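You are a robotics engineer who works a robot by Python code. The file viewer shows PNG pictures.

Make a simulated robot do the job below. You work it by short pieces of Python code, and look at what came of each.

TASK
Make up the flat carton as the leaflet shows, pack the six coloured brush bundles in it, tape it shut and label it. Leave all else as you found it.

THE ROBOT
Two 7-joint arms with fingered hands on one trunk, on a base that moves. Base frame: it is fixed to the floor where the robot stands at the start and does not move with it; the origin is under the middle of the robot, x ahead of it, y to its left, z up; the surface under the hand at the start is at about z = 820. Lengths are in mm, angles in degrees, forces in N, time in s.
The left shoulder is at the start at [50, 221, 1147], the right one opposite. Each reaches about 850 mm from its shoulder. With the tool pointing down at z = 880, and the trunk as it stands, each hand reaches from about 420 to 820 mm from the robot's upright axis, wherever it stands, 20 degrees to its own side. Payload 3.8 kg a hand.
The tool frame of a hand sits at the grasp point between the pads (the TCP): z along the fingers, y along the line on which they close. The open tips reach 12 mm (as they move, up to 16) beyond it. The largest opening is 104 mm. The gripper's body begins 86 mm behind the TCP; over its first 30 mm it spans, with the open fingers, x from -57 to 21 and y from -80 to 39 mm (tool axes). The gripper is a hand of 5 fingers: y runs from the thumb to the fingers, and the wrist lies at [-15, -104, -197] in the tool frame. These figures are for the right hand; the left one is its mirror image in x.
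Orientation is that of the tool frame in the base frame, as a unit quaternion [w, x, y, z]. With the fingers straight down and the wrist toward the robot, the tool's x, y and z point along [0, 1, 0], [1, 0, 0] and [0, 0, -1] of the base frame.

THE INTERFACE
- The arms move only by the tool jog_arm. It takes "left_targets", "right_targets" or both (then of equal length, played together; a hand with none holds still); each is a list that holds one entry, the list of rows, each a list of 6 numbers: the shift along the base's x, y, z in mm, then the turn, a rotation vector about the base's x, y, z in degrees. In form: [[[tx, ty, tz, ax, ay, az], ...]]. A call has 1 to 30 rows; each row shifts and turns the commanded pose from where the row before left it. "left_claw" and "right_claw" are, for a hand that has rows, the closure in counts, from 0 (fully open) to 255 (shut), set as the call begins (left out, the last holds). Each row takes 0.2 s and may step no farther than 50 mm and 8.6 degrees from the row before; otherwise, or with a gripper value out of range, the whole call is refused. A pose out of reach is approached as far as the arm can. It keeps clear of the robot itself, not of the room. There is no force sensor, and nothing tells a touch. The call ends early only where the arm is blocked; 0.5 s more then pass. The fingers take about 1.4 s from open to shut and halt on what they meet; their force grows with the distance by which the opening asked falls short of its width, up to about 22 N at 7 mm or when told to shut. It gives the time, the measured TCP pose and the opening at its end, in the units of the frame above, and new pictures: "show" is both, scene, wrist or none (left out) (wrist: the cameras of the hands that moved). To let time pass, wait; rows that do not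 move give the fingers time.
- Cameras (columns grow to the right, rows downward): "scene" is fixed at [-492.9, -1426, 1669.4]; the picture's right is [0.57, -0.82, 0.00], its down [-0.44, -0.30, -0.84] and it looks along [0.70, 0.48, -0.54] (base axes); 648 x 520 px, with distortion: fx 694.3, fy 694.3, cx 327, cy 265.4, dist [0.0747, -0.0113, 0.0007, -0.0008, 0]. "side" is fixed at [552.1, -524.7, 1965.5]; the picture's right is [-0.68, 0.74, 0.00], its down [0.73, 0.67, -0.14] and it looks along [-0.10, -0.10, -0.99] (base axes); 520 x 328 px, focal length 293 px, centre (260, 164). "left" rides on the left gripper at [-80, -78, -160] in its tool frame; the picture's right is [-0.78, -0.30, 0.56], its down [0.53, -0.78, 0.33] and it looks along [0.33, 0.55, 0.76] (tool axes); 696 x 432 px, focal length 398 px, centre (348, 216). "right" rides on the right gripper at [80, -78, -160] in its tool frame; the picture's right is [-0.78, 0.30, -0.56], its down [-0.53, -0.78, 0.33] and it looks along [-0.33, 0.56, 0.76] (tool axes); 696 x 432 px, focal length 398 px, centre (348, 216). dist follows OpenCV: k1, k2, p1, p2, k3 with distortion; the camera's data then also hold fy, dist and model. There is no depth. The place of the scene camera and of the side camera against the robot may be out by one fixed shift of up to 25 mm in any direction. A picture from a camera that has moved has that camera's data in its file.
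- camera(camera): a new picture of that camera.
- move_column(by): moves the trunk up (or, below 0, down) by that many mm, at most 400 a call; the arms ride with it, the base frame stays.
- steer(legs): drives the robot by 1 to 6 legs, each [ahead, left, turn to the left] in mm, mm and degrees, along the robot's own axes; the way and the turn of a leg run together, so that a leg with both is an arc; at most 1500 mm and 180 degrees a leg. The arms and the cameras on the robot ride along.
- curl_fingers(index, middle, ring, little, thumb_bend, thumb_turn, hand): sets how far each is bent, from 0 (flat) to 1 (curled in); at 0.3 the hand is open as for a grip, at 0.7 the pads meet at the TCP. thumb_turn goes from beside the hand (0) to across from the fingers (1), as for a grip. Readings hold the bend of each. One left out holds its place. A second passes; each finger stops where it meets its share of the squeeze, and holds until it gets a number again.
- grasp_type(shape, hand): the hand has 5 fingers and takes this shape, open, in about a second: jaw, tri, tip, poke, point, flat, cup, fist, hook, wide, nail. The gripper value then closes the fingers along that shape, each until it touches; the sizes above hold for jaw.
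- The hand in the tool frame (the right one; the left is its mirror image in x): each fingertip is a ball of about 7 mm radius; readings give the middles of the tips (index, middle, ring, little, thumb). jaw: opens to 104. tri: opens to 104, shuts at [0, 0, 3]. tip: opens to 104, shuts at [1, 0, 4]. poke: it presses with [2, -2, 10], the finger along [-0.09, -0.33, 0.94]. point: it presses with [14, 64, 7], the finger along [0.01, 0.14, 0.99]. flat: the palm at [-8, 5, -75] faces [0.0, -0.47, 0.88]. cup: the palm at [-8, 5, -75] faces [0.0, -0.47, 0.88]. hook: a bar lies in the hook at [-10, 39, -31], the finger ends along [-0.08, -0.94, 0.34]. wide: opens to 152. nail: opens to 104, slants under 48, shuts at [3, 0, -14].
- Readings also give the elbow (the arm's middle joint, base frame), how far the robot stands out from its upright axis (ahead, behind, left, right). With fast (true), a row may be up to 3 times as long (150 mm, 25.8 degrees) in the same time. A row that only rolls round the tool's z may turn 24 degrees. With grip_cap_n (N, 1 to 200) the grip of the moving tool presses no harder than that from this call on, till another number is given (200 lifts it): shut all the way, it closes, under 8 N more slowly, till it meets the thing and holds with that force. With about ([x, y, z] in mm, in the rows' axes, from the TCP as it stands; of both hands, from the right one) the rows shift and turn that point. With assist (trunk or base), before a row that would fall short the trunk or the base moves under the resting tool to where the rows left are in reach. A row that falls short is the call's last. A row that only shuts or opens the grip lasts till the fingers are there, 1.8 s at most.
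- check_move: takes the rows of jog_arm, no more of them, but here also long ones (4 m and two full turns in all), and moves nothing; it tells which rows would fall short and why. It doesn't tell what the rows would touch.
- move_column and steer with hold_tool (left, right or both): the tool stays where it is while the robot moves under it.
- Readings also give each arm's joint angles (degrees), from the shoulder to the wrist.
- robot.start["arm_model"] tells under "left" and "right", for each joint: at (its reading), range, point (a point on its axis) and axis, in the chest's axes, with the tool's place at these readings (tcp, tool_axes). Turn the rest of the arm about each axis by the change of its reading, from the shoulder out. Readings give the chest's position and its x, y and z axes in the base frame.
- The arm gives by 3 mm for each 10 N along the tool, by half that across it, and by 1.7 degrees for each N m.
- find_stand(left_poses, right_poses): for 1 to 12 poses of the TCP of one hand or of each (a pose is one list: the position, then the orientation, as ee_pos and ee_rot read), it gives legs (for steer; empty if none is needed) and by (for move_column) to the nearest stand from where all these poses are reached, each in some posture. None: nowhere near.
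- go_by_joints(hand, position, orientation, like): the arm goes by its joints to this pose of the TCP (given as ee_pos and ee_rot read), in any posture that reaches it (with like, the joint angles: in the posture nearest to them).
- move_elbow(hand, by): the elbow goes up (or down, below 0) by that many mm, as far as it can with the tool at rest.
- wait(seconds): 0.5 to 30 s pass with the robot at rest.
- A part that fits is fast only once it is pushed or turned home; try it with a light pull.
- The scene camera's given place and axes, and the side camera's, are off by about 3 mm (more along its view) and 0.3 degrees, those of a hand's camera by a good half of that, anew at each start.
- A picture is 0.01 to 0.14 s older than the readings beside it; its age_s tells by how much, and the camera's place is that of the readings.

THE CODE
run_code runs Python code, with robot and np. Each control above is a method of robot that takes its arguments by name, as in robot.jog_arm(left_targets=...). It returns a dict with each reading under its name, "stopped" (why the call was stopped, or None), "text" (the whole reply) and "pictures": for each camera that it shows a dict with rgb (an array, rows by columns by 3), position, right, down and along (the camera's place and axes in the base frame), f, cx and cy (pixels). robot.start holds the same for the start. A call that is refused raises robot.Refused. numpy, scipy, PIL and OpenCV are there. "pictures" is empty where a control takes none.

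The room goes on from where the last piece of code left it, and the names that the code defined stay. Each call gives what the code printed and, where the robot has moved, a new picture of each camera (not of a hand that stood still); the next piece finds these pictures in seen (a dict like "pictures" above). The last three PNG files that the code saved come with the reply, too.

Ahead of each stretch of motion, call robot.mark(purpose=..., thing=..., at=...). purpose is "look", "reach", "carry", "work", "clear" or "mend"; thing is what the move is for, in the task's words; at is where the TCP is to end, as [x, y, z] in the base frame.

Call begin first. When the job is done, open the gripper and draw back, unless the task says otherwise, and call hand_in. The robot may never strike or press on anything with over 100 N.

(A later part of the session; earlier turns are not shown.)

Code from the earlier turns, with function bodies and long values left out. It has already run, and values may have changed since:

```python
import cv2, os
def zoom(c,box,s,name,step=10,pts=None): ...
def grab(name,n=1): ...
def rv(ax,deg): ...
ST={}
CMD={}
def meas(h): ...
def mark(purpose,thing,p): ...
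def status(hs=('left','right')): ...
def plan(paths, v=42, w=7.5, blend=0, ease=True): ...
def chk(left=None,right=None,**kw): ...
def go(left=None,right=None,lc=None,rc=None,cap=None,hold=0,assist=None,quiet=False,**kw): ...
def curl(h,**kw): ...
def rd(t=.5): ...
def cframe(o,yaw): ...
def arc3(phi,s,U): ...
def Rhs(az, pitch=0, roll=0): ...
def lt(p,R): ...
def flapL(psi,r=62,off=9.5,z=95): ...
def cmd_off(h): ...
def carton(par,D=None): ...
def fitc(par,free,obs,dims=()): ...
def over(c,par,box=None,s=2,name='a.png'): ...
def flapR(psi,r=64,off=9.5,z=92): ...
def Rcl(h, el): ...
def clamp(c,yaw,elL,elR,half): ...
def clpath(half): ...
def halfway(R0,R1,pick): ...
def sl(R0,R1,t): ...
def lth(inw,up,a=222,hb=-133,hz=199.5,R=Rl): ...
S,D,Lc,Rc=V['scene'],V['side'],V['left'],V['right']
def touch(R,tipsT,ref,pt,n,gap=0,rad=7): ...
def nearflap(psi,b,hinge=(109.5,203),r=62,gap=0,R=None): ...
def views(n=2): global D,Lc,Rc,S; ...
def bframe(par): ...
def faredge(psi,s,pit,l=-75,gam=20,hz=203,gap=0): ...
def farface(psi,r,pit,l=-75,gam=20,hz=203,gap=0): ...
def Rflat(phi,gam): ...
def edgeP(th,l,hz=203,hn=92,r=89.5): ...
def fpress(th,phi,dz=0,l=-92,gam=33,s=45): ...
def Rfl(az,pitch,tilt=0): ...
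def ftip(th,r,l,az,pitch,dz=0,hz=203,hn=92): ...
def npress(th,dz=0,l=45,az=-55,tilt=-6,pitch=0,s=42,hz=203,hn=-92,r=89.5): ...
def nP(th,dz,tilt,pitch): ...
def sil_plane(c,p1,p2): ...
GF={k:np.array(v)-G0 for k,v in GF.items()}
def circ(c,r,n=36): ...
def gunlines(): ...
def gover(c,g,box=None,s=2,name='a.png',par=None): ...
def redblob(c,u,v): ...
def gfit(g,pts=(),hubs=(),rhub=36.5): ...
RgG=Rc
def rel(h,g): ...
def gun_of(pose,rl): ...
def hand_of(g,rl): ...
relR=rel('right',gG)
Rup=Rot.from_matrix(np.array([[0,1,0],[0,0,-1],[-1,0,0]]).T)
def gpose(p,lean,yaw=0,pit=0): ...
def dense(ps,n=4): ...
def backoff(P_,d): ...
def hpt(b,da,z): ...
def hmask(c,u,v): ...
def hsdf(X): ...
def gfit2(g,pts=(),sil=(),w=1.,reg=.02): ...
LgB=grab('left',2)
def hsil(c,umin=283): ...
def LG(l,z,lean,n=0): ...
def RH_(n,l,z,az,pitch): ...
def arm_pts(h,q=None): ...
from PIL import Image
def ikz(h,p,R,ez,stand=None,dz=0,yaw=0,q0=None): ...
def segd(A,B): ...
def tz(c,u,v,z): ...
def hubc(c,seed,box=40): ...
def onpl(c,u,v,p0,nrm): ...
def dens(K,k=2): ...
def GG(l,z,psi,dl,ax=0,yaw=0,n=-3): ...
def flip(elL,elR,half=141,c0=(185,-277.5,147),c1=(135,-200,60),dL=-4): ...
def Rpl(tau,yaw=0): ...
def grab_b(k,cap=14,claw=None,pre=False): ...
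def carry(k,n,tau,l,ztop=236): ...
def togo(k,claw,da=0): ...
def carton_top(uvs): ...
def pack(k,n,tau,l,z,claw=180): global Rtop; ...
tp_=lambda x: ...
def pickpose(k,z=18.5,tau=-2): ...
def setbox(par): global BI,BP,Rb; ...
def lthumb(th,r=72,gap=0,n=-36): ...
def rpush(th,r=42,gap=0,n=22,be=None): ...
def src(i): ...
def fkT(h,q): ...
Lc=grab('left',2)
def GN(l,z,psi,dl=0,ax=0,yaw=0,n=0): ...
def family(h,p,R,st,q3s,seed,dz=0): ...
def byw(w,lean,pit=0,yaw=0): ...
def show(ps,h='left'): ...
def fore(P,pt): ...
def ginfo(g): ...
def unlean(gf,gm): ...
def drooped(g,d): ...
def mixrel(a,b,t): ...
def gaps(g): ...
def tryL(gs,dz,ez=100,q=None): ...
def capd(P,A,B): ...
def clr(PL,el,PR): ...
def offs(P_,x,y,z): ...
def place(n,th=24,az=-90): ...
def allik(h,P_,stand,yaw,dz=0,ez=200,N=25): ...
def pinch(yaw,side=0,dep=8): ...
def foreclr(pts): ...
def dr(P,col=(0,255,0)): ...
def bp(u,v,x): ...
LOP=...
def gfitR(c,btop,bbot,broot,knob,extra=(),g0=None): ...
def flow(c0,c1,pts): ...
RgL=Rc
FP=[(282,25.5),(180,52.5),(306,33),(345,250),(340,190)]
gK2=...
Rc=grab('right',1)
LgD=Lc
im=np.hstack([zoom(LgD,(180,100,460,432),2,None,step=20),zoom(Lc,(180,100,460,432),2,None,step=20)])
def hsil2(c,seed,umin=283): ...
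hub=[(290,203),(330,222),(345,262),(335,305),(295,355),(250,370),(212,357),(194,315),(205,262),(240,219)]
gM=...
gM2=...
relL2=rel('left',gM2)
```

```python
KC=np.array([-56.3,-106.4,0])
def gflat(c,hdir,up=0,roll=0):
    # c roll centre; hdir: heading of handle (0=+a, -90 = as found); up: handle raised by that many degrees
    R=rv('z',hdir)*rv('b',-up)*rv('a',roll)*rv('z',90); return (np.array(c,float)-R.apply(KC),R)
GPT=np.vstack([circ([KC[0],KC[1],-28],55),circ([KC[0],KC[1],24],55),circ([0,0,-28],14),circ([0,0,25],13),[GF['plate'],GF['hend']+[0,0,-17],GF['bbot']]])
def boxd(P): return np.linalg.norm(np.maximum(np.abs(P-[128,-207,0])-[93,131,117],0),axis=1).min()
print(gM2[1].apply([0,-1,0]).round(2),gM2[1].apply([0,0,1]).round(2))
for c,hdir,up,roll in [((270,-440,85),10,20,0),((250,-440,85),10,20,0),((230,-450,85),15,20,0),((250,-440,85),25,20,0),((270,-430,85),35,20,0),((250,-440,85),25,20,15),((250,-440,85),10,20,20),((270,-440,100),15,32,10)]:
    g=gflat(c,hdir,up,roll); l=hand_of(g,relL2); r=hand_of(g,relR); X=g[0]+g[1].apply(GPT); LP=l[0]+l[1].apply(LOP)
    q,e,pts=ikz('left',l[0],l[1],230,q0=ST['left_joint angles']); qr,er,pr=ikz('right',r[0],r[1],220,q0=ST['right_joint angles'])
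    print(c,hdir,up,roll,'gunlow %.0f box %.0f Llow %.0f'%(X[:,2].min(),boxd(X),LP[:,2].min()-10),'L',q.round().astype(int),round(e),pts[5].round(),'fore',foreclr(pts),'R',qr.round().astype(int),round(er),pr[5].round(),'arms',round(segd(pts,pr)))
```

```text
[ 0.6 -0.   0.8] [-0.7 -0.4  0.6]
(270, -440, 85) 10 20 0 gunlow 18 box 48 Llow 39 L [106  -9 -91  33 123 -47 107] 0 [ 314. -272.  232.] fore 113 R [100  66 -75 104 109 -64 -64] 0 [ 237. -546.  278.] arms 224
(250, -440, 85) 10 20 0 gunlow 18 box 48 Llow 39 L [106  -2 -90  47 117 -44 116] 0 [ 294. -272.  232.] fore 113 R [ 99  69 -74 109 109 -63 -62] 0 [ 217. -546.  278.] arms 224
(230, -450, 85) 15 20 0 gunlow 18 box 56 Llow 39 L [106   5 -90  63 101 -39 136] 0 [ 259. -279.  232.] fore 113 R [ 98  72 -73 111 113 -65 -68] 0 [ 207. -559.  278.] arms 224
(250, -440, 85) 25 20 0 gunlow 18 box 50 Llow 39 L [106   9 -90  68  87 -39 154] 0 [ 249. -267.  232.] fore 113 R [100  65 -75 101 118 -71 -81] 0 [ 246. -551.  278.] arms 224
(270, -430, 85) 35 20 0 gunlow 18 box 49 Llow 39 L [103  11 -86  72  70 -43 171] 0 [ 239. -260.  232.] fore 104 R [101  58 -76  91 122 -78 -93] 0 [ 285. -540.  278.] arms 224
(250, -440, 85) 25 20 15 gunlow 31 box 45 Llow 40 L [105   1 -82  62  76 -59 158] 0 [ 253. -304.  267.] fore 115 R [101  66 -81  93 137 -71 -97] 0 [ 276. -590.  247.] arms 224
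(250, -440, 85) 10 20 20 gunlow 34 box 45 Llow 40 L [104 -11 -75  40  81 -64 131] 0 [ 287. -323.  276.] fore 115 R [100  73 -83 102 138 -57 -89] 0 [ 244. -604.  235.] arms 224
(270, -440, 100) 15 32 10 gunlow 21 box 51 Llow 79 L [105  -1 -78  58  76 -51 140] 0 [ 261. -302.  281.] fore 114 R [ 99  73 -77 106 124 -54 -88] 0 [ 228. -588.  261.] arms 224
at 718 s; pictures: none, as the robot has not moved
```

```python
CMD['right']=meas('right')
GB=gflat((262,-448,118),14,20,6)
rB=hand_of(GB,relR); preR=offs(rB,0,0,-62)
def gmix(g0,g1,t,dp=(0,0,0),tr=None):
    c0=g0[0]+g0[1].apply(KC); c1=g1[0]+g1[1].apply(KC); R=sl(g0[1],g1[1],t if tr is None else tr); return (c0+(c1-c0)*t+dp-R.apply(KC),R)
gs=[gmix(gM2,GB,.2,(12,-25,8),.2),gmix(gM2,GB,.6,(8,-22,5),.6),GB]
Lp=[hand_of(g,relL2) for g in gs]
R0=CMD['right']
def rmix(g,t):   # right pose given relative to the gun
    a=(gM2[1].inv().apply(R0[0]-gM2[0]),gM2[1].inv()*R0[1]); b=(GB[1].inv().apply(preR[0]-GB[0]),GB[1].inv()*preR[1])
    return a,b
Rp=[(R0[0]+[-18,-30,12],sl(R0[1],preR[1],.2)),(R0[0]*.4+preR[0]*.6+[-18,-25,12],sl(R0[1],preR[1],.6)),preR]
ROP=np.array([[x,y,z] for x in(6,-11,-28,-46) for y,z in[(40,-75),(55,-58),(68,-42),(74,-26),(78,-10)]]+[[0,y,z] for y,z in[(-79,-10),(-72,-35),(-58,-60),(-40,-85)]]+[[x,y,z] for x in(15,-45) for y,z in[(10,-90),(-25,-112),(-60,-145)]])
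LCP=np.array([[x,y,z] for x in(-6,11,28,46) for y,z in[(40,-75),(30,-40),(5,-20)]]+[[x,y,z] for x in(-15,48) for y,z in[(20,-88),(0,-100),(-25,-112),(-50,-130),(-75,-160),(-104,-197)]]+[[0,-54,2],[0,-50,-30],[0,-38,-60]])
def rolld(g,P):
    X=g[1].inv().apply(P-g[0])-KC; d=np.c_[np.linalg.norm(X[:,:2],axis=1)-54,np.abs(X[:,2])-27]; return (np.linalg.norm(np.maximum(d,0),axis=1)+np.minimum(d.max(1),0)).min()
def audit(Lp,Rp,**kw):
    rows,poses=plan({'left':Lp,'right':Rp},**kw)
    q=np.array(ST['left_joint angles']); qr=np.array(ST['right_joint angles'])
    for PL,PR in zip([CMD['left']]+poses['left'],[CMD['right']]+poses['right']):
        q,e,pts=ikz('left',PL[0],PL[1],230,q0=q); qr,er,pr=ikz('right',PR[0],PR[1],215,q0=qr); g=gun_of(PL,relL2); X=g[0]+g[1].apply(GPT)
        P=PR[0]+PR[1].apply(ROP); Q=PL[0]+PL[1].apply(LCP); cam=PR[0]+PR[1].apply([80,-78,-160])
        print('roller',g[0].round(),'box %.0f low %.0f'%(boxd(X),X[:,2].min()),'R-roll %.0f R-L %.0f R-fore %.0f camBox %.0f'%(rolld(g,P),np.linalg.norm(P[:,None]-Q[None],axis=2).min(),capd(P,pts[3],pts[5]),boxd(cam[None])),q.round().astype(int),qr.round().astype(int))
audit(Lp,Rp,blend=1,v=22,w=5.5); chk(Lp,Rp,blend=1,v=22,w=5.5)
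```

```text
roller [ 185. -344.  170.] box 26 low 143 R-roll 41 R-L 28 R-fore 94 camBox 170 [101 -12 -37  61  38 -77 117] [ 90  72 -52 137  44 -47 -24]
roller [ 186. -353.  168.] box 24 low 140 R-roll 45 R-L 24 R-fore 87 camBox 184 [101 -14 -36  58  37 -77 116] [ 89  73 -48 137  51 -47 -28]
roller [ 187. -370.  163.] box 26 low 134 R-roll 54 R-L 23 R-fore 74 camBox 211 [101 -18 -32  53  34 -76 115] [ 86  75 -41 135  64 -49 -36]
roller [ 187. -383.  157.] box 31 low 128 R-roll 61 R-L 25 R-fore 70 camBox 233 [100 -21 -29  49  32 -75 115] [ 84  75 -36 133  75 -52 -42]
roller [ 184. -392.  150.] box 35 low 120 R-roll 62 R-L 27 R-fore 73 camBox 247 [101 -20 -31  47  36 -73 117] [ 82  76 -34 131  83 -54 -46]
roller [ 179. -398.  142.] box 38 low 112 R-roll 60 R-L 33 R-fore 80 camBox 258 [101 -18 -36  47  42 -72 120] [ 81  77 -33 128  90 -56 -51]
roller [ 175. -404.  134.] box 43 low 104 R-roll 58 R-L 40 R-fore 88 camBox 268 [101 -16 -41  46  48 -70 122] [ 80  77 -33 126  96 -58 -54]
roller [ 172. -409.  127.] box 49 low 96 R-roll 56 R-L 47 R-fore 95 camBox 277 [102 -15 -45  45  54 -68 124] [ 81  77 -34 124 101 -60 -58]
roller [ 168. -412.  120.] box 53 low 89 R-roll 55 R-L 51 R-fore 101 camBox 284 [102 -13 -51  44  60 -66 125] [ 82  77 -37 120 106 -63 -60]
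roller [ 163. -415.  112.] box 56 low 81 R-roll 54 R-L 51 R-fore 105 camBox 289 [103 -11 -56  44  67 -63 127] [ 85  75 -41 117 109 -67 -62]
roller [ 159. -416.  105.] box 58 low 73 R-roll 52 R-L 50 R-fore 107 camBox 293 [103  -9 -62  44  74 -61 128] [ 88  73 -45 113 112 -70 -64]
roller [ 155. -417.   97.] box 59 low 66 R-roll 51 R-L 50 R-fore 109 camBox 295 [104  -8 -67  44  81 -58 129] [ 91  70 -49 109 114 -73 -65]
roller [ 151. -418.   91.] box 61 low 59 R-roll 50 R-L 51 R-fore 110 camBox 297 [104  -7 -72  44  88 -56 129] [ 92  68 -52 104 117 -77 -66]
roller [ 149. -418.   87.] box 61 low 56 R-roll 50 R-L 51 R-fore 111 camBox 297 [104  -6 -75  44  92 -55 129] [ 93  67 -54 102 118 -78 -67]
13 rows: every row is in reach
left fingertips at the last pose, as now bent (base frame): [[607.0, -628.0, 1000.0], [594.0, -612.0, 995.0], [578.0, -614.0, 994.0], [577.0, -645.0, 957.0], [592.0, -669.0, 1025.0]]
right fingertips at the last pose, as now bent (base frame): [[440.0, -561.0, 1007.0], [457.0, -558.0, 1012.0], [470.0, -557.0, 1021.0], [479.0, -562.0, 1047.0], [463.0, -715.0, 999.0]]
at 718 s; pictures: scene, side
```

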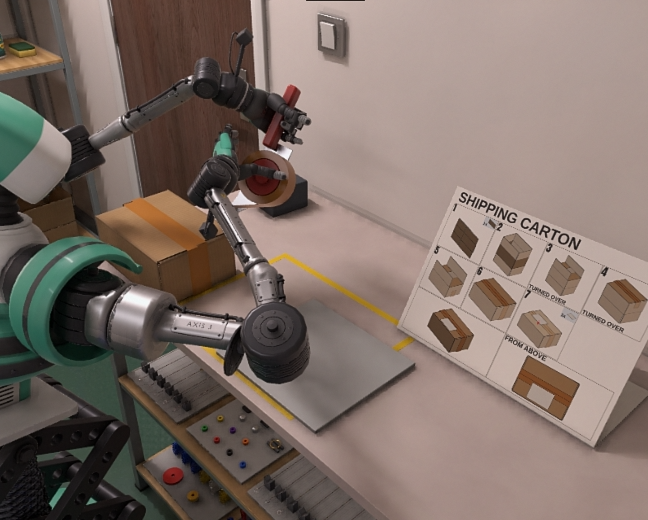

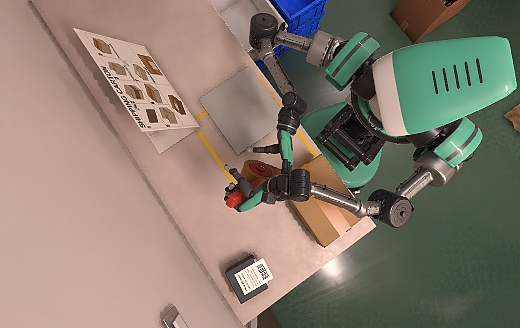

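```python
Rp=[(R0[0]+[-22,-62,0],sl(R0[1],preR[1],.2)),(R0[0]*.4+preR[0]*.6+[-22,-38,8],sl(R0[1],preR[1],.6)),preR]
gs=[gmix(gM2,GB,.18,(14,-20,12),.18),gmix(gM2,GB,.6,(10,-20,8),.6),GB]; Lp=[hand_of(g,relL2) for g in gs]
audit(Lp,Rp,blend=1,v=22,w=5.5)
mark('mend','tape gun',Lp[-1][0])
go(Lp,Rp,blend=1,v=22,w=5.5)
print(ST['left_bend'],ST['left_fingertips'])
views(3); g=gun_of(meas('left'),relL2)
gover(Rc,g,None,1.5,'r.png'); gover(S,g,(150,100,380,340),4,'s.png'); gover(Lc,g,(180,100,460,432),2.5,'l.png')
```

```text
roller [ 185. -344.  170.] box 26 low 143 R-roll 41 R-L 28 R-fore 94 camBox 170 [101 -12 -37  61  38 -77 117] [ 90  72 -52 137  44 -47 -24]
roller [ 186. -350.  169.] box 25 low 141 R-roll 38 R-L 25 R-fore 94 camBox 184 [101 -14 -35  59  37 -77 116] [ 87  75 -48 137  50 -46 -27]
roller [ 188. -361.  167.] box 25 low 139 R-roll 32 R-L 27 R-fore 95 camBox 211 [101 -18 -31  55  34 -77 115] [ 80  78 -37 137  63 -46 -35]
roller [ 190. -373.  165.] box 29 low 136 R-roll 32 R-L 38 R-fore 100 camBox 237 [100 -22 -25  50  29 -76 112] [ 69  81 -24 135  75 -46 -43]
roller [ 189. -382.  159.] box 31 low 130 R-roll 37 R-L 48 R-fore 105 camBox 255 [101 -22 -26  48  31 -75 114] [ 61  82 -14 133  85 -48 -49]
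roller [ 184. -390.  151.] box 33 low 121 R-roll 41 R-L 52 R-fore 107 camBox 267 [100 -21 -29  46  35 -74 116] [ 61  82 -15 131  92 -51 -54]
roller [ 180. -397.  142.] box 37 low 112 R-roll 43 R-L 56 R-fore 111 camBox 276 [101 -18 -35  45  42 -72 119] [ 65  82 -19 128  98 -55 -57]
roller [ 175. -404.  133.] box 44 low 103 R-roll 46 R-L 60 R-fore 114 camBox 284 [101 -17 -40  44  49 -69 121] [ 69  81 -23 125 103 -58 -60]
roller [ 171. -409.  125.] box 50 low 94 R-roll 48 R-L 62 R-fore 117 camBox 291 [102 -15 -46  43  56 -67 124] [ 75  80 -30 122 107 -62 -62]
roller [ 166. -413.  116.] box 54 low 85 R-roll 48 R-L 61 R-fore 117 camBox 295 [102 -12 -53  43  64 -64 126] [ 81  78 -37 118 110 -65 -63]
roller [ 161. -415.  108.] box 56 low 76 R-roll 48 R-L 57 R-fore 116 camBox 297 [103 -10 -60  44  72 -62 128] [ 86  75 -43 114 112 -69 -64]
roller [ 156. -416.   99.] box 58 low 68 R-roll 49 R-L 54 R-fore 114 camBox 298 [104  -8 -66  44  80 -59 129] [ 90  72 -48 109 114 -73 -65]
roller [ 151. -418.   91.] box 61 low 60 R-roll 50 R-L 52 R-fore 112 camBox 297 [104  -7 -72  44  88 -56 129] [ 92  68 -52 105 117 -77 -66]
roller [ 149. -418.   87.] box 61 low 56 R-roll 50 R-L 51 R-fore 111 camBox 297 [104  -6 -75  44  92 -55 129] [ 93  67 -54 102 118 -78 -67]
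left p [ 399.4 -443.6  156.1] dev [-0.6 -0.3  0.2] [-0.  -0.7 -0.1] w 34.5 q [107  -5 -82  44  99 -51 128] elb [  13. -112.  243.]
right p [ 246.7 -455.2  175.6] dev [ 1.9  1.2 -0.5] [ 0.4 -0.  -0.1] w 140.6 q [ 90  66 -51 102 117 -79 -67] elb [  -5. -774.  215.]
[0.88, 0.95, 0.92, 0.7, 0.34, 1.0] [[-4.5, -18.0, -31.6], [8.8, -15.0, -47.6], [24.1, -20.0, -48.2], [38.8, 7.6, -11.3], [0.3, -54.3, 2.6]]
at 722 s; pictures: scene, right, left, side, r.png, s.png, l.png
```

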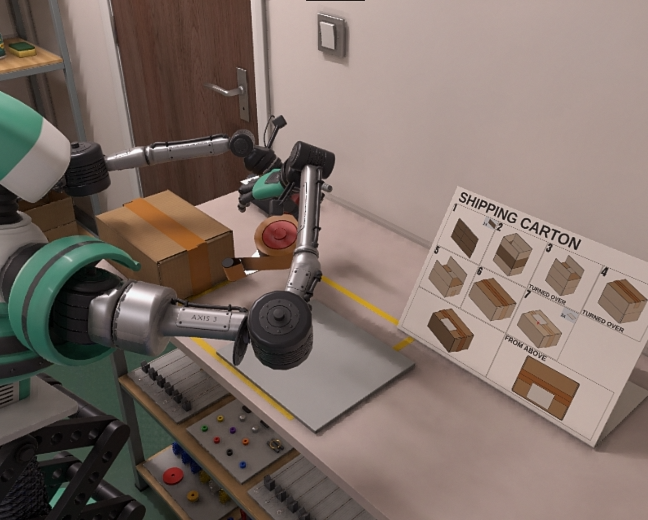

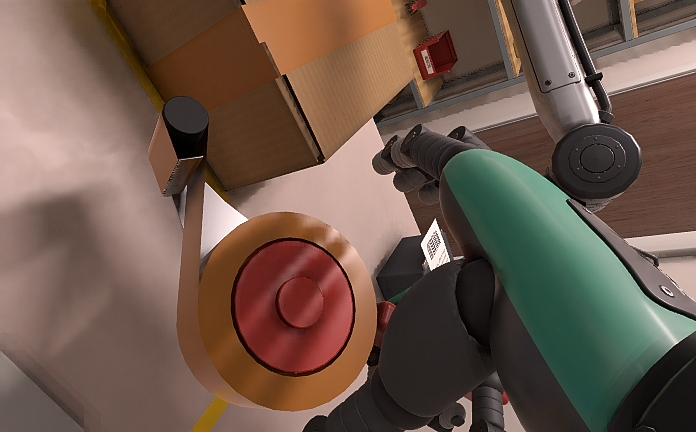

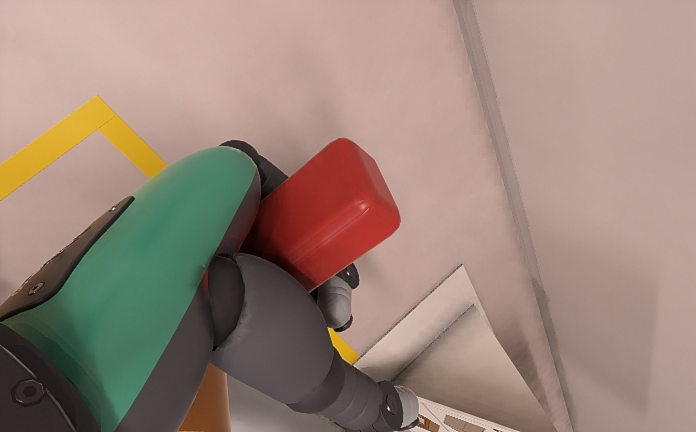

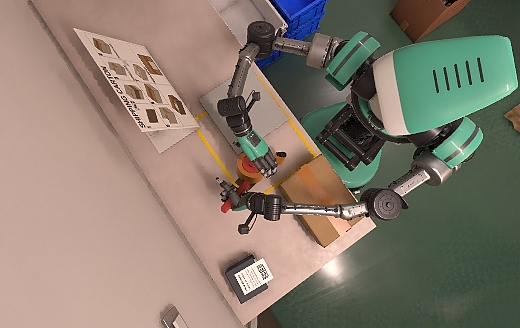

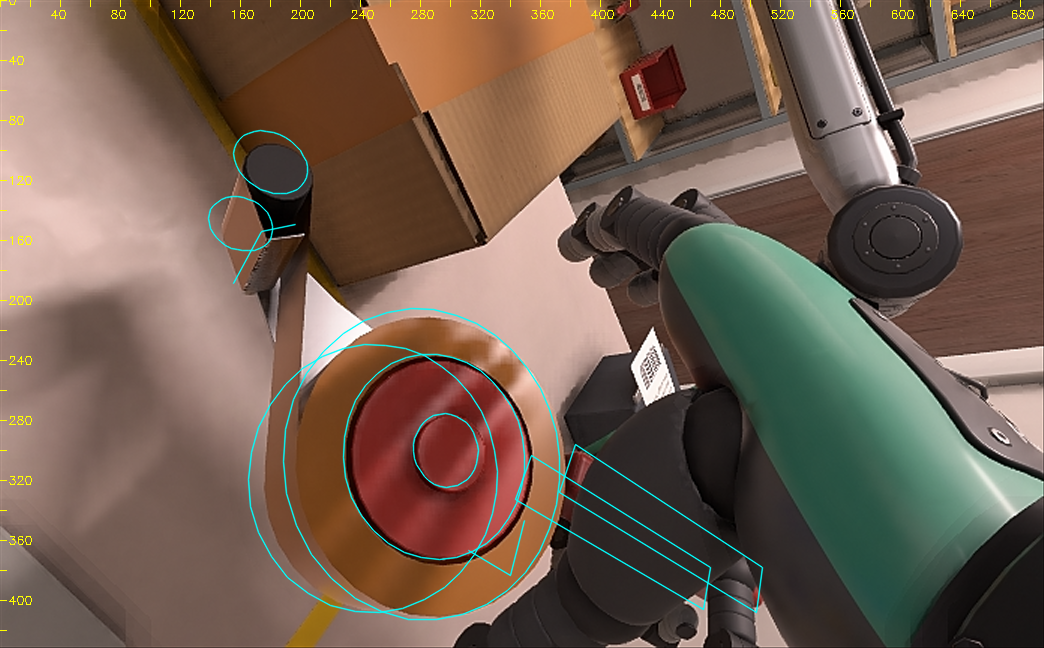

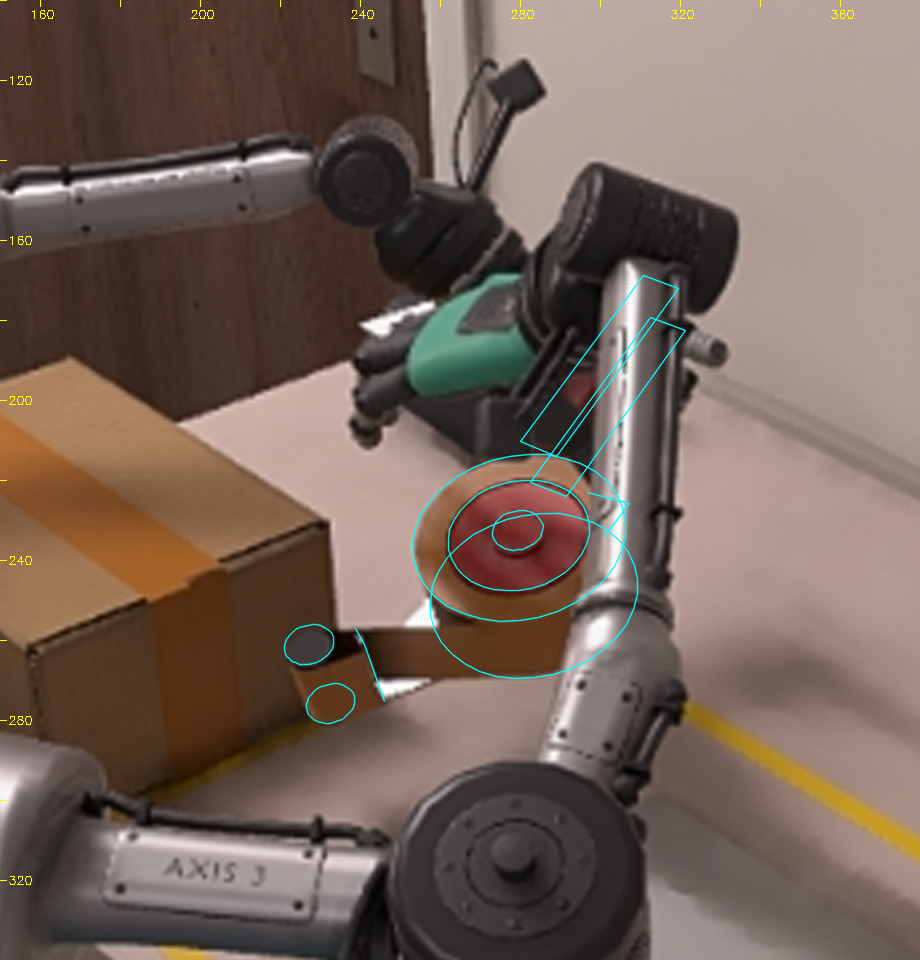

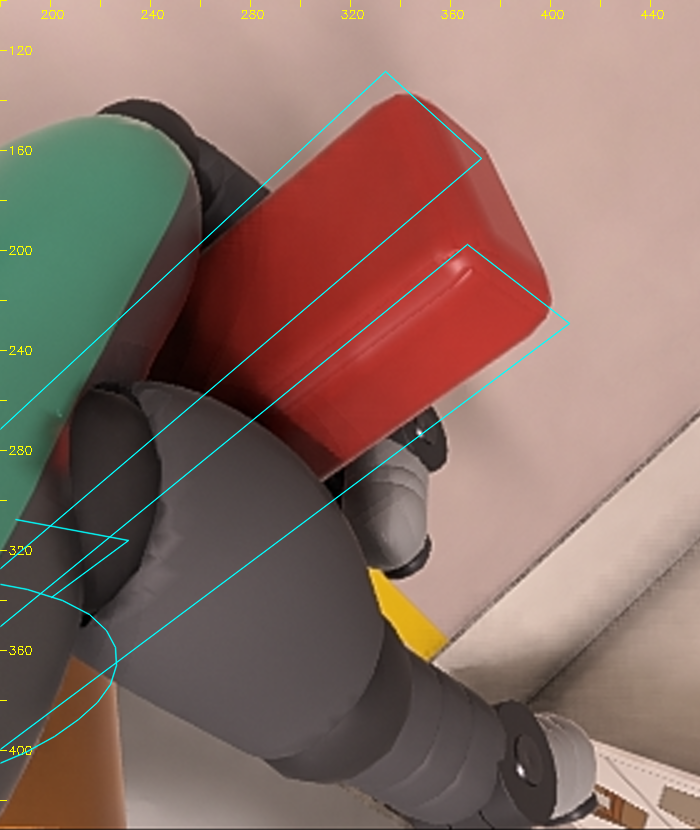

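```python
RbA=Rc
ct=hubc(Rc,(260,300),90)
gP=gfit(g,[('knob',Rc,300.5,302),('roller',Rc,186.5,115),('btop',Rc,179,159.5),('broot',Rc,202,156.5),('bbot',Rc,163,195.5),('knob',S,279.5,232.5),('roller',S,227,261),('bbot',S,245.5,275)],[(Rc,ct)],rhub=35.4)
print((gP[0]+gP[1].apply(KC)).round(1),(g[0]+g[1].apply(KC)).round(1),np.degrees((gP[1]*g[1].inv()).as_rotvec()))
relL2=rel('left',gP)
GC=gflat((262,-448,66),14,16,2)
lC=hand_of(GC,relL2); rC=offs(hand_of(GC,relR),1.5,0,2)
print('low',(GC[0]+GC[1].apply(GPT))[:,2].min(),'Llow',(lC[0]+lC[1].apply(LOP))[:,2].min()-10,'roll in tool',rC[1].inv().apply(GC[0]+GC[1].apply(KC)-rC[0]))
gm=gmix(gP,GC,.6); Lp=[hand_of(gm,relL2),lC]; Rp=[offs(hand_of(gm,relR),1,0,-28),rC]
audit(Lp,Rp,blend=.5,v=24,w=5); chk(Lp,Rp,blend=.5,v=24,w=5)
gover(Rc,gP,(120,60,440,432),2.5,'r.png')
```

```text
rms 4.85
[ 266.5 -444.2  112. ] [ 261.9 -448.1  116.4] [ 0.9  0.2 -0.2]
low 7.785872201258499 Llow 16.434116429471857 roll in tool [ 2.9 -1.3 -3.1]
roller [ 154. -414.   84.] box 56 low 52 R-roll 54 R-L 51 R-fore 111 camBox 297 [103  -7 -74  43  90 -55 128] [ 91  66 -52 102 117 -79 -67]
roller [ 153. -414.   79.] box 57 low 48 R-roll 48 R-L 48 R-fore 113 camBox 289 [104  -6 -76  43  93 -54 128] [ 92  67 -54 102 117 -77 -68]
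roller [ 152. -415.   69.] box 59 low 38 R-roll 38 R-L 45 R-fore 116 camBox 274 [104  -5 -80  44  98 -51 127] [ 93  67 -59 102 116 -75 -69]
roller [ 151. -416.   59.] box 60 low 28 R-roll 29 R-L 45 R-fore 119 camBox 260 [104  -5 -85  44 104 -48 126] [ 93  67 -64 102 116 -72 -70]
roller [ 150. -417.   51.] box 62 low 20 R-roll 24 R-L 43 R-fore 124 camBox 248 [105  -5 -89  43 110 -46 124] [ 94  67 -68 101 115 -70 -71]
roller [ 149. -418.   43.] box 62 low 12 R-roll 21 R-L 43 R-fore 131 camBox 237 [105  -5 -93  43 116 -44 121] [ 96  66 -73 100 115 -68 -72]
roller [ 149. -418.   39.] box 63 low 8 R-roll 17 R-L 43 R-fore 135 camBox 232 [105  -5 -95  42 119 -43 120] [ 96  66 -75 100 115 -67 -72]
6 rows: every row is in reach
left fingertips at the last pose, as now bent (base frame): [[605.0, -628.0, 944.0], [593.0, -612.0, 938.0], [577.0, -614.0, 938.0], [574.0, -647.0, 904.0], [592.0, -666.0, 973.0]]
right fingertips at the last pose, as now bent (base frame): [[465.0, -553.0, 890.0], [482.0, -551.0, 894.0], [496.0, -550.0, 903.0], [507.0, -553.0, 928.0], [484.0, -708.0, 892.0]]
at 722 s; pictures: scene, side, r.png
```

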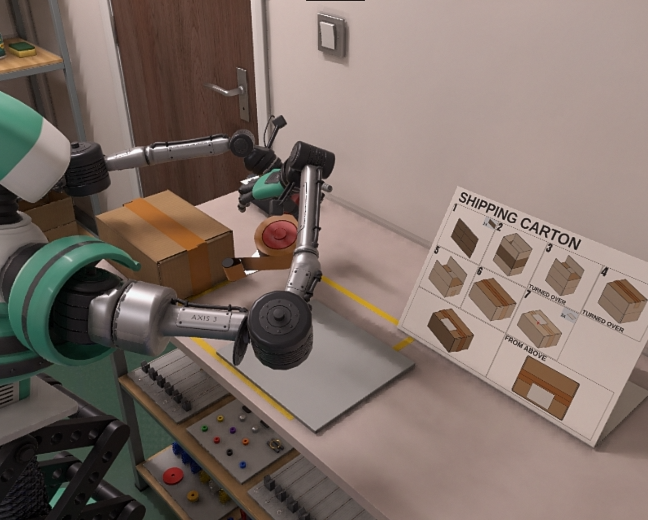

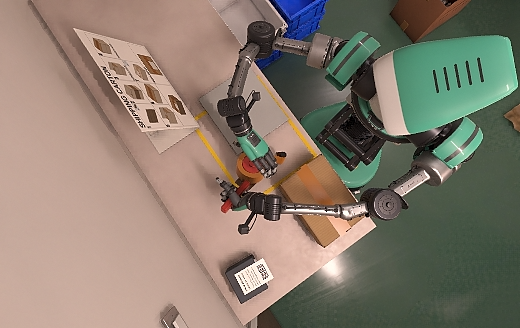

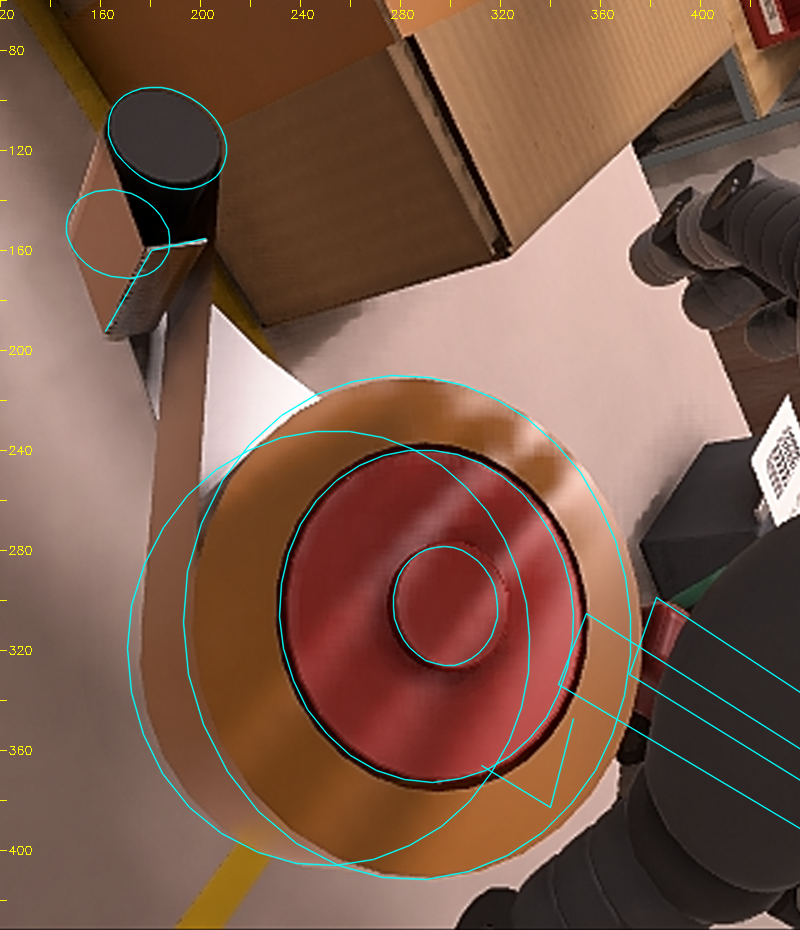

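```python
hub=np.array([(290,237),(328,250),(354,303),(343,350),(297,376),(254,362),(231.5,310),(245,260)],float)
gP=gfit(g,[('knob',Rc,301,302),('roller',Rc,186.5,115),('btop',Rc,179,159.5),('broot',Rc,202,156.5),('bbot',Rc,163,195.5),('knob',S,279.5,232.5),('roller',S,227,261),('bbot',S,245.5,275),('hend',Lc,377,178)],[(Rc,hub)],rhub=37)
print((gP[0]+gP[1].apply(KC)).round(1),(g[0]+g[1].apply(KC)).round(1),np.degrees((gP[1]*g[1].inv()).as_rotvec()))
relL2=rel('left',gP)
lC=hand_of(GC,relL2); rC=offs(hand_of(GC,relR),1.5,0,2)
print('Llow',(lC[0]+lC[1].apply(LOP))[:,2].min()-10)
gm=gmix(gP,GC,.6); Lp=[hand_of(gm,relL2),lC]; Rp=[offs(hand_of(gm,relR),1,0,-28),rC]
mark('mend','tape gun',rC[0])
go(Lp,Rp,blend=.5,v=24,w=5)
views(3); g=gun_of(meas('left'),relL2)
gover(Rc,g,None,1.5,'r.png'); gover(S,g,(170,140,380,340),4.5,'s.png')
```

```text
rms 0.76
[ 265.6 -444.5  114.9] [ 261.9 -448.1  116.4] [ 1.8 -1.4  0.1]
Llow 10.22732604952509
left p [ 399.8 -446.4   95.7] dev [ 0.9 -0.1  0.7] [-0.2 -0.9  0.3] w 40.4 q [ 99  -6 -81  41 105 -47 121] elb [  17. -114.  201.]
right p [ 263.8 -446.1   63.5] dev [-1.3 -0.5 -0.5] [0.3 0.2 0.4] w 140.6 q [ 83  64 -59 100 109 -72 -70] elb [   3. -763.  185.]
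at 723 s; pictures: scene, right, left, side, r.png, s.png
```

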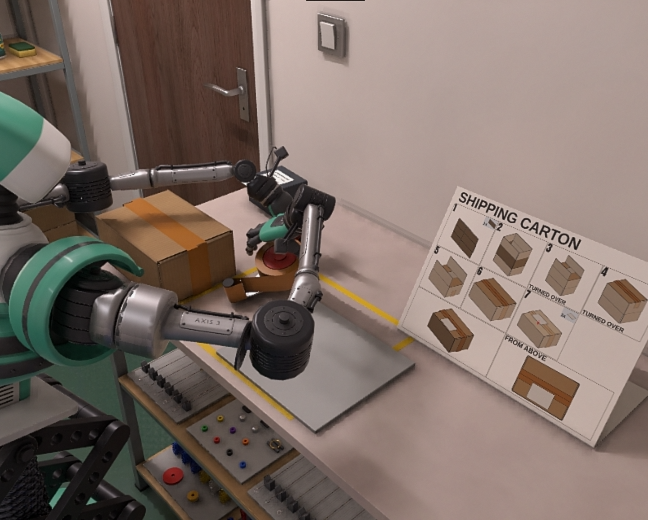

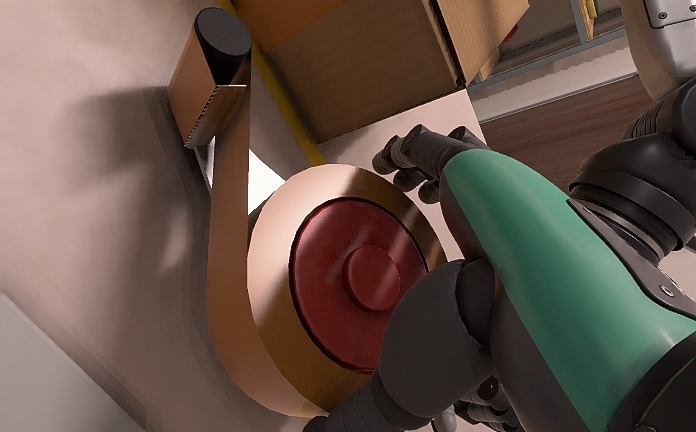

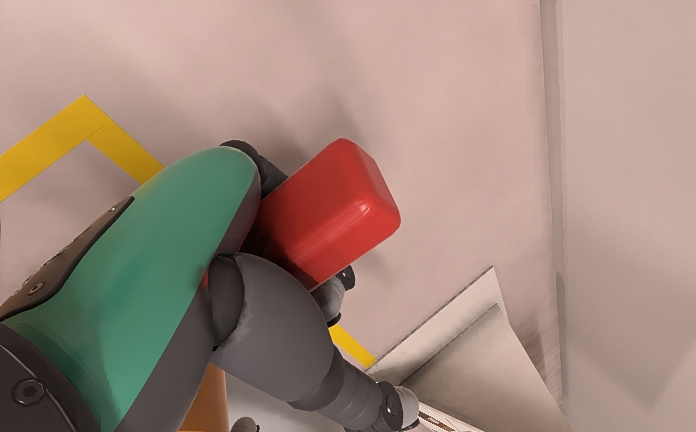

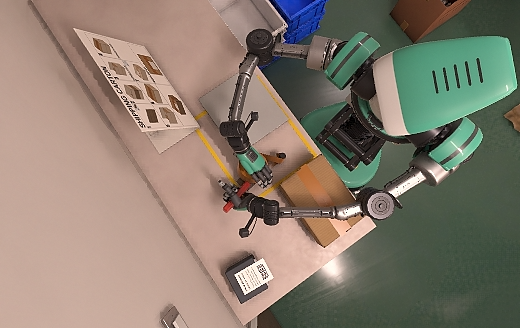

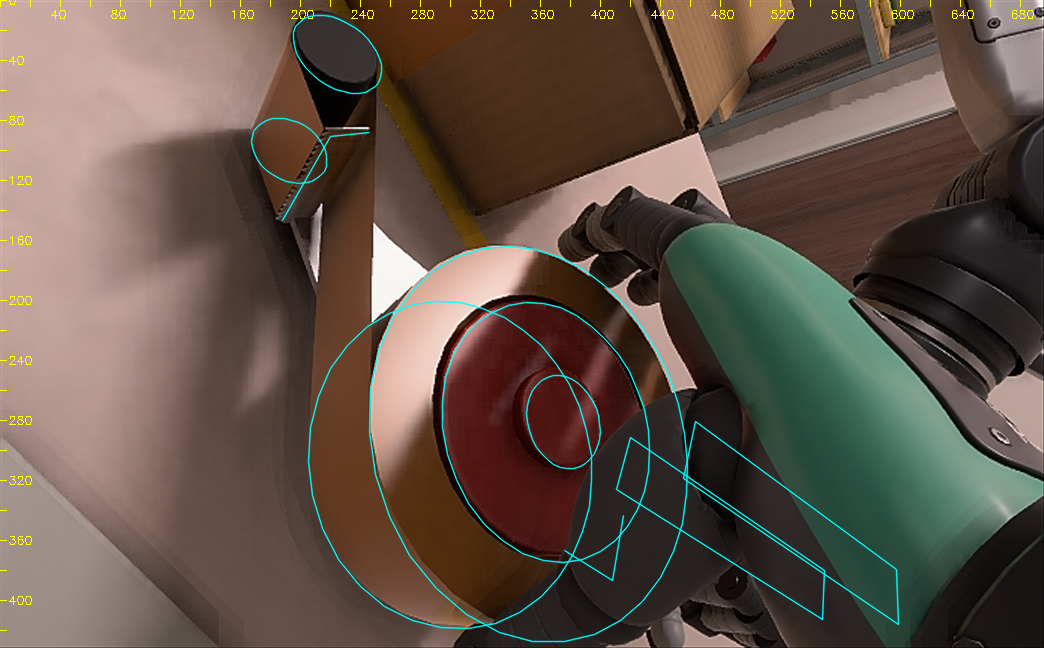

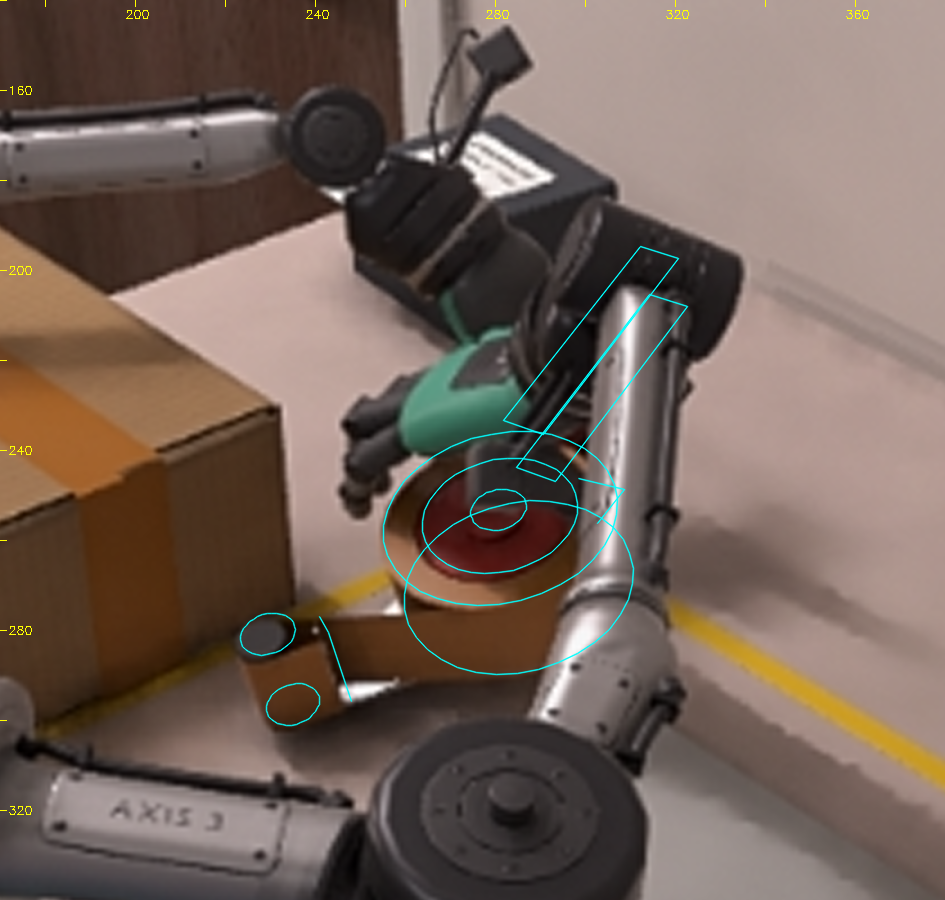

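```python
rC2=offs(rC,-1,-2.5,3)
go(right=[rC2],rc=255,cap=200,hold=12)
print(ST['right_bend'],ST['right_fingertips'],ST['right_gripper_width'])
Rc=grab('right',2); RgN=Rc
zoom(Rc,(160,0,500,432),2.4,'r.png',step=20); status()
```

```text
right p [ 267.2 -448.4   61. ] dev [-0.5 -0.9 -0.4] [0.1 0.4 0.3] w 113.4 q [ 83  63 -59  99 109 -72 -71] elb [   6. -762.  185.]
[0.3, 0.32, 0.34, 0.34, 0.38, 0.98] [[6.9, 63.7, -1.4], [-11.2, 57.1, 3.8], [-27.8, 54.7, 0.0], [-43.1, 53.7, -17.9], [-0.6, -60.3, 0.0]] 113.4
left p [ 397.7 -447.1   94.5] dev [-1.2 -0.9 -0.5] [-0.1 -1.1  0.4] w 41.1 q [ 99  -6 -82  41 105 -47 122] elb [  17. -112.  202.]
right p [ 267.2 -448.4   61. ] dev [-0.5 -0.9 -0.4] [0.1 0.4 0.3] w 113.4 q [ 83  63 -59  99 109 -72 -71] elb [   6. -762.  185.]
at 726 s; pictures: scene, right, side, r.png
```

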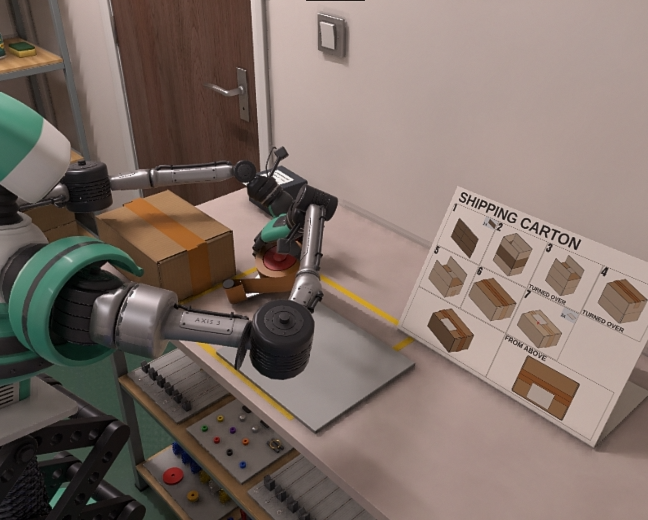

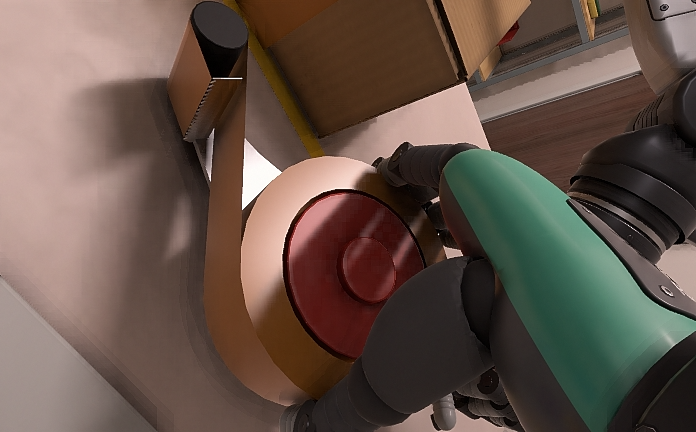

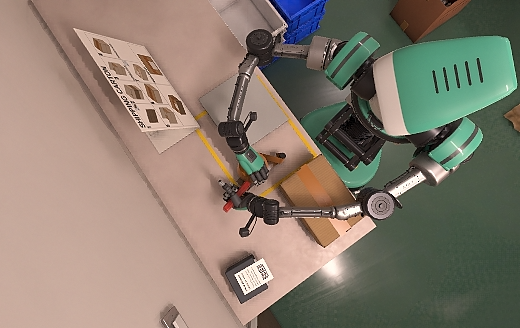

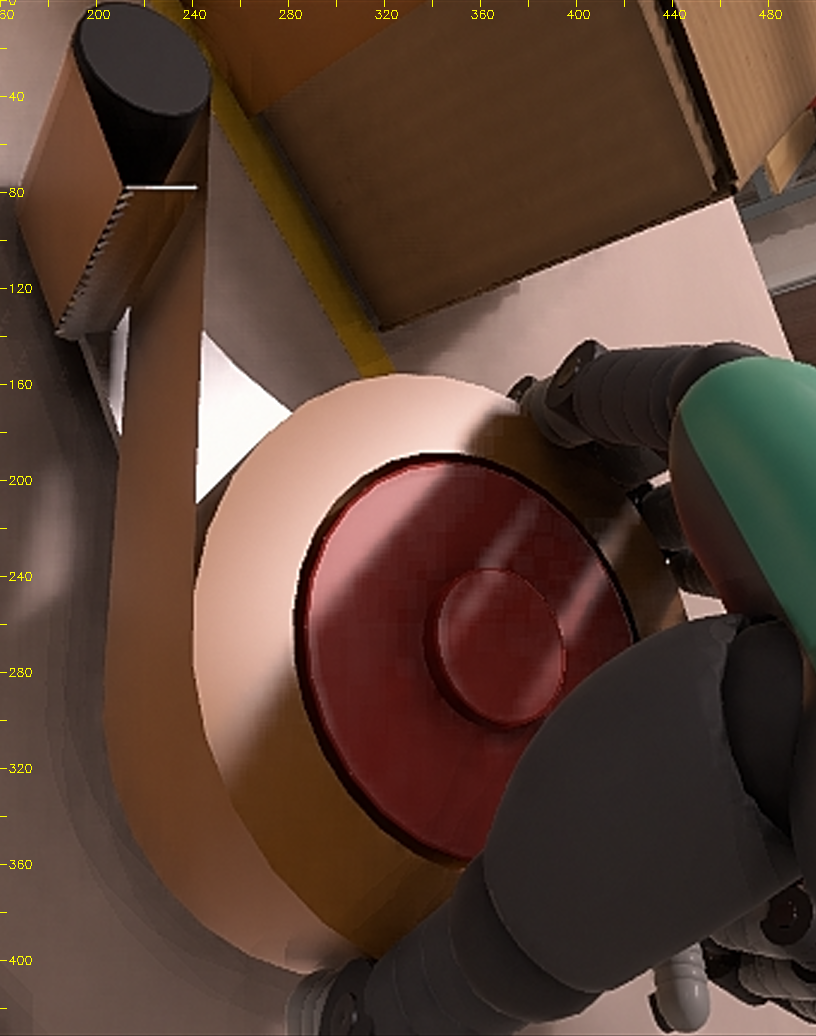

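```python
for i in range(2):
    rd(.6); print(ST['right_bend'],ST['right_fingertips'],ST['right_gripper_width'])
Rc=grab('right',2); status()
FP=[(212,78),(184,139),(241,78)]; print((flow(RgN,Rc,FP)-FP).round(1))
im=np.hstack([zoom(RgG,(230,110,500,432),2,None,step=20),zoom(Rc,(230,110,500,432),2,None,step=20)]); Image.fromarray(im).save('a.png')
```

```text
[0.3, 0.33, 0.34, 0.34, 0.38, 0.98] [[5.9, 61.9, -0.7], [-11.2, 57.1, 3.8], [-27.8, 54.7, 0.0], [-43.1, 53.7, -17.9], [-1.0, -59.8, -1.1]] 113.4
[0.3, 0.33, 0.34, 0.34, 0.38, 0.98] [[5.5, 62.1, 0.5], [-11.6, 55.2, 5.2], [-27.8, 54.7, 0.0], [-43.1, 53.7, -17.9], [-0.9, -60.7, -1.0]] 114.0
left p [ 398.  -447.2   94.5] dev [-0.9 -0.9 -0.5] [-0.2 -1.1  0.5] w 41.0 q [ 99  -6 -82  41 105 -47 122] elb [  17. -112.  202.]
right p [ 267.  -448.    61.4] dev [-0.7 -0.5 -0. ] [0.2 0.3 0.5] w 114.0 q [ 83  63 -58  99 110 -72 -71] elb [   6. -762.  185.]
[[-1.1  1.9]
 [-1.5  2. ]
 [-1.1  2. ]]
at 727 s; pictures: scene, side, a.png
```

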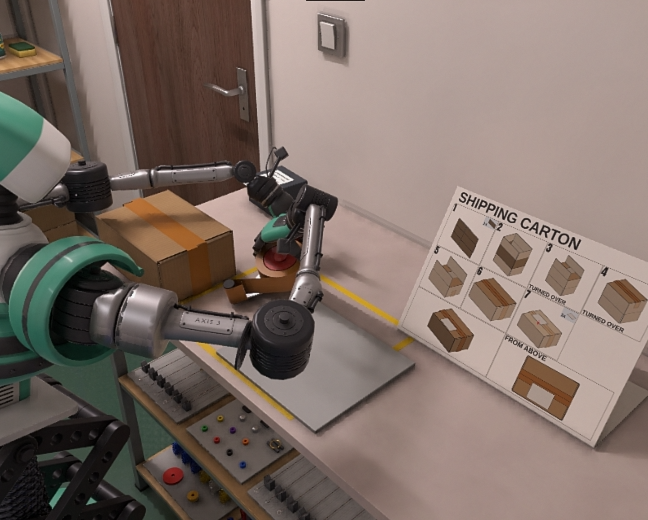

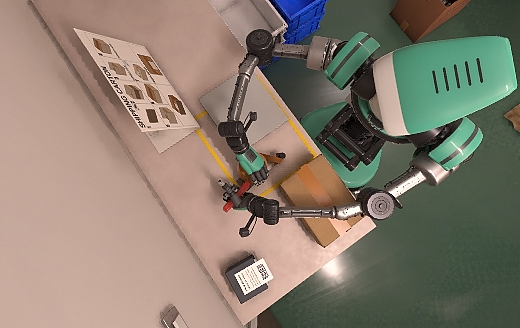

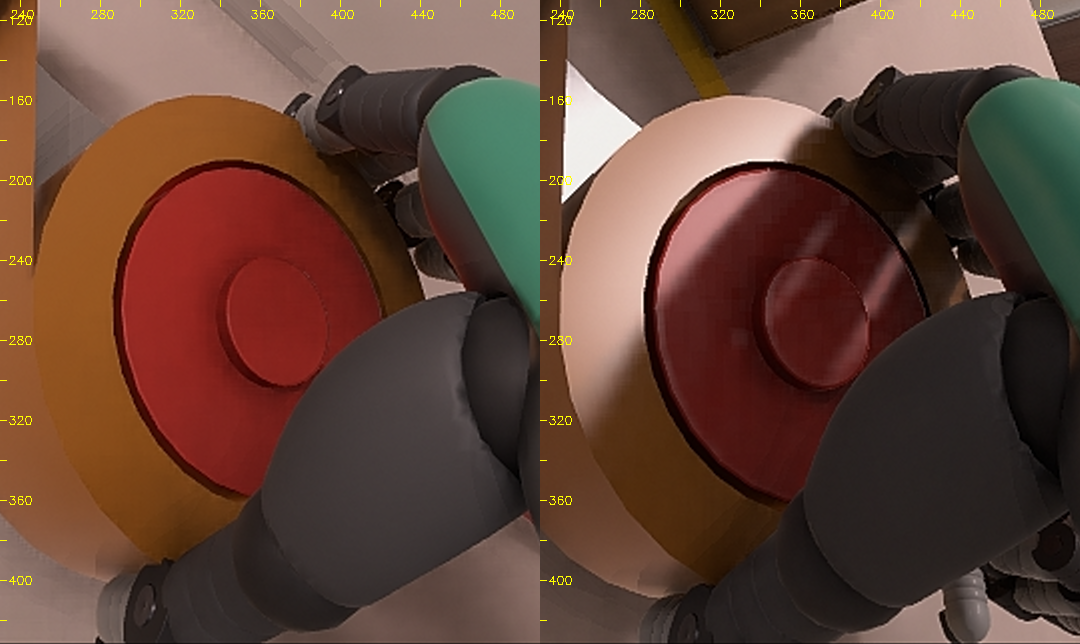

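```python
curl('right',index=.6,middle=.6,ring=.6,little=.6,thumb_bend=.7)
for i in range(2):
    rd(.6); print(ST['right_bend'],ST['right_fingertips'],ST['right_gripper_width'])
Rc=grab('right',2); status(); print((flow(RgN,Rc,FP)-FP).round(1))
im=np.hstack([zoom(RgG,(230,110,500,432),2,None,step=20),zoom(Rc,(230,110,500,432),2,None,step=20)]); Image.fromarray(im).save('a.png')
```

```text
right [0.3, 0.31, 0.4, 0.52, 0.38, 0.99] [[5.5, 63.2, -1.9], [-12.3, 57.9, 3.9], [-33.0, 46.0, 2.3], [-45.1, 30.9, -10.6], [-4.9, -60.9, 0.0]]
[0.3, 0.31, 0.4, 0.54, 0.38, 0.99] [[5.5, 63.2, -1.9], [-13.6, 56.6, 4.3], [-32.8, 45.1, 2.3], [-44.9, 29.7, -11.3], [-4.0, -59.9, -0.1]] 108.8
[0.3, 0.31, 0.4, 0.54, 0.38, 0.99] [[5.5, 63.2, -1.9], [-13.6, 56.6, 4.3], [-32.8, 45.1, 2.3], [-45.0, 29.8, -11.7], [-4.0, -59.9, -0.1]] 108.7
left p [ 399.9 -446.1   94.8] dev [ 1.   0.1 -0.2] [-0.1 -1.   0.1] w 41.1 q [ 99  -6 -81  41 105 -47 121] elb [  17. -112.  202.]
right p [ 266.7 -448.4   61.1] dev [-0.9 -0.9 -0.3] [ 0.2 -0.1 -0.2] w 108.7 q [ 83  64 -58 100 109 -72 -70] elb [   3. -762.  184.]
[[ 2.6 -0.9]
 [ 1.5 -1.6]
 [ 2.3 -0.9]]
at 730 s; pictures: scene, right, side, a.png
```

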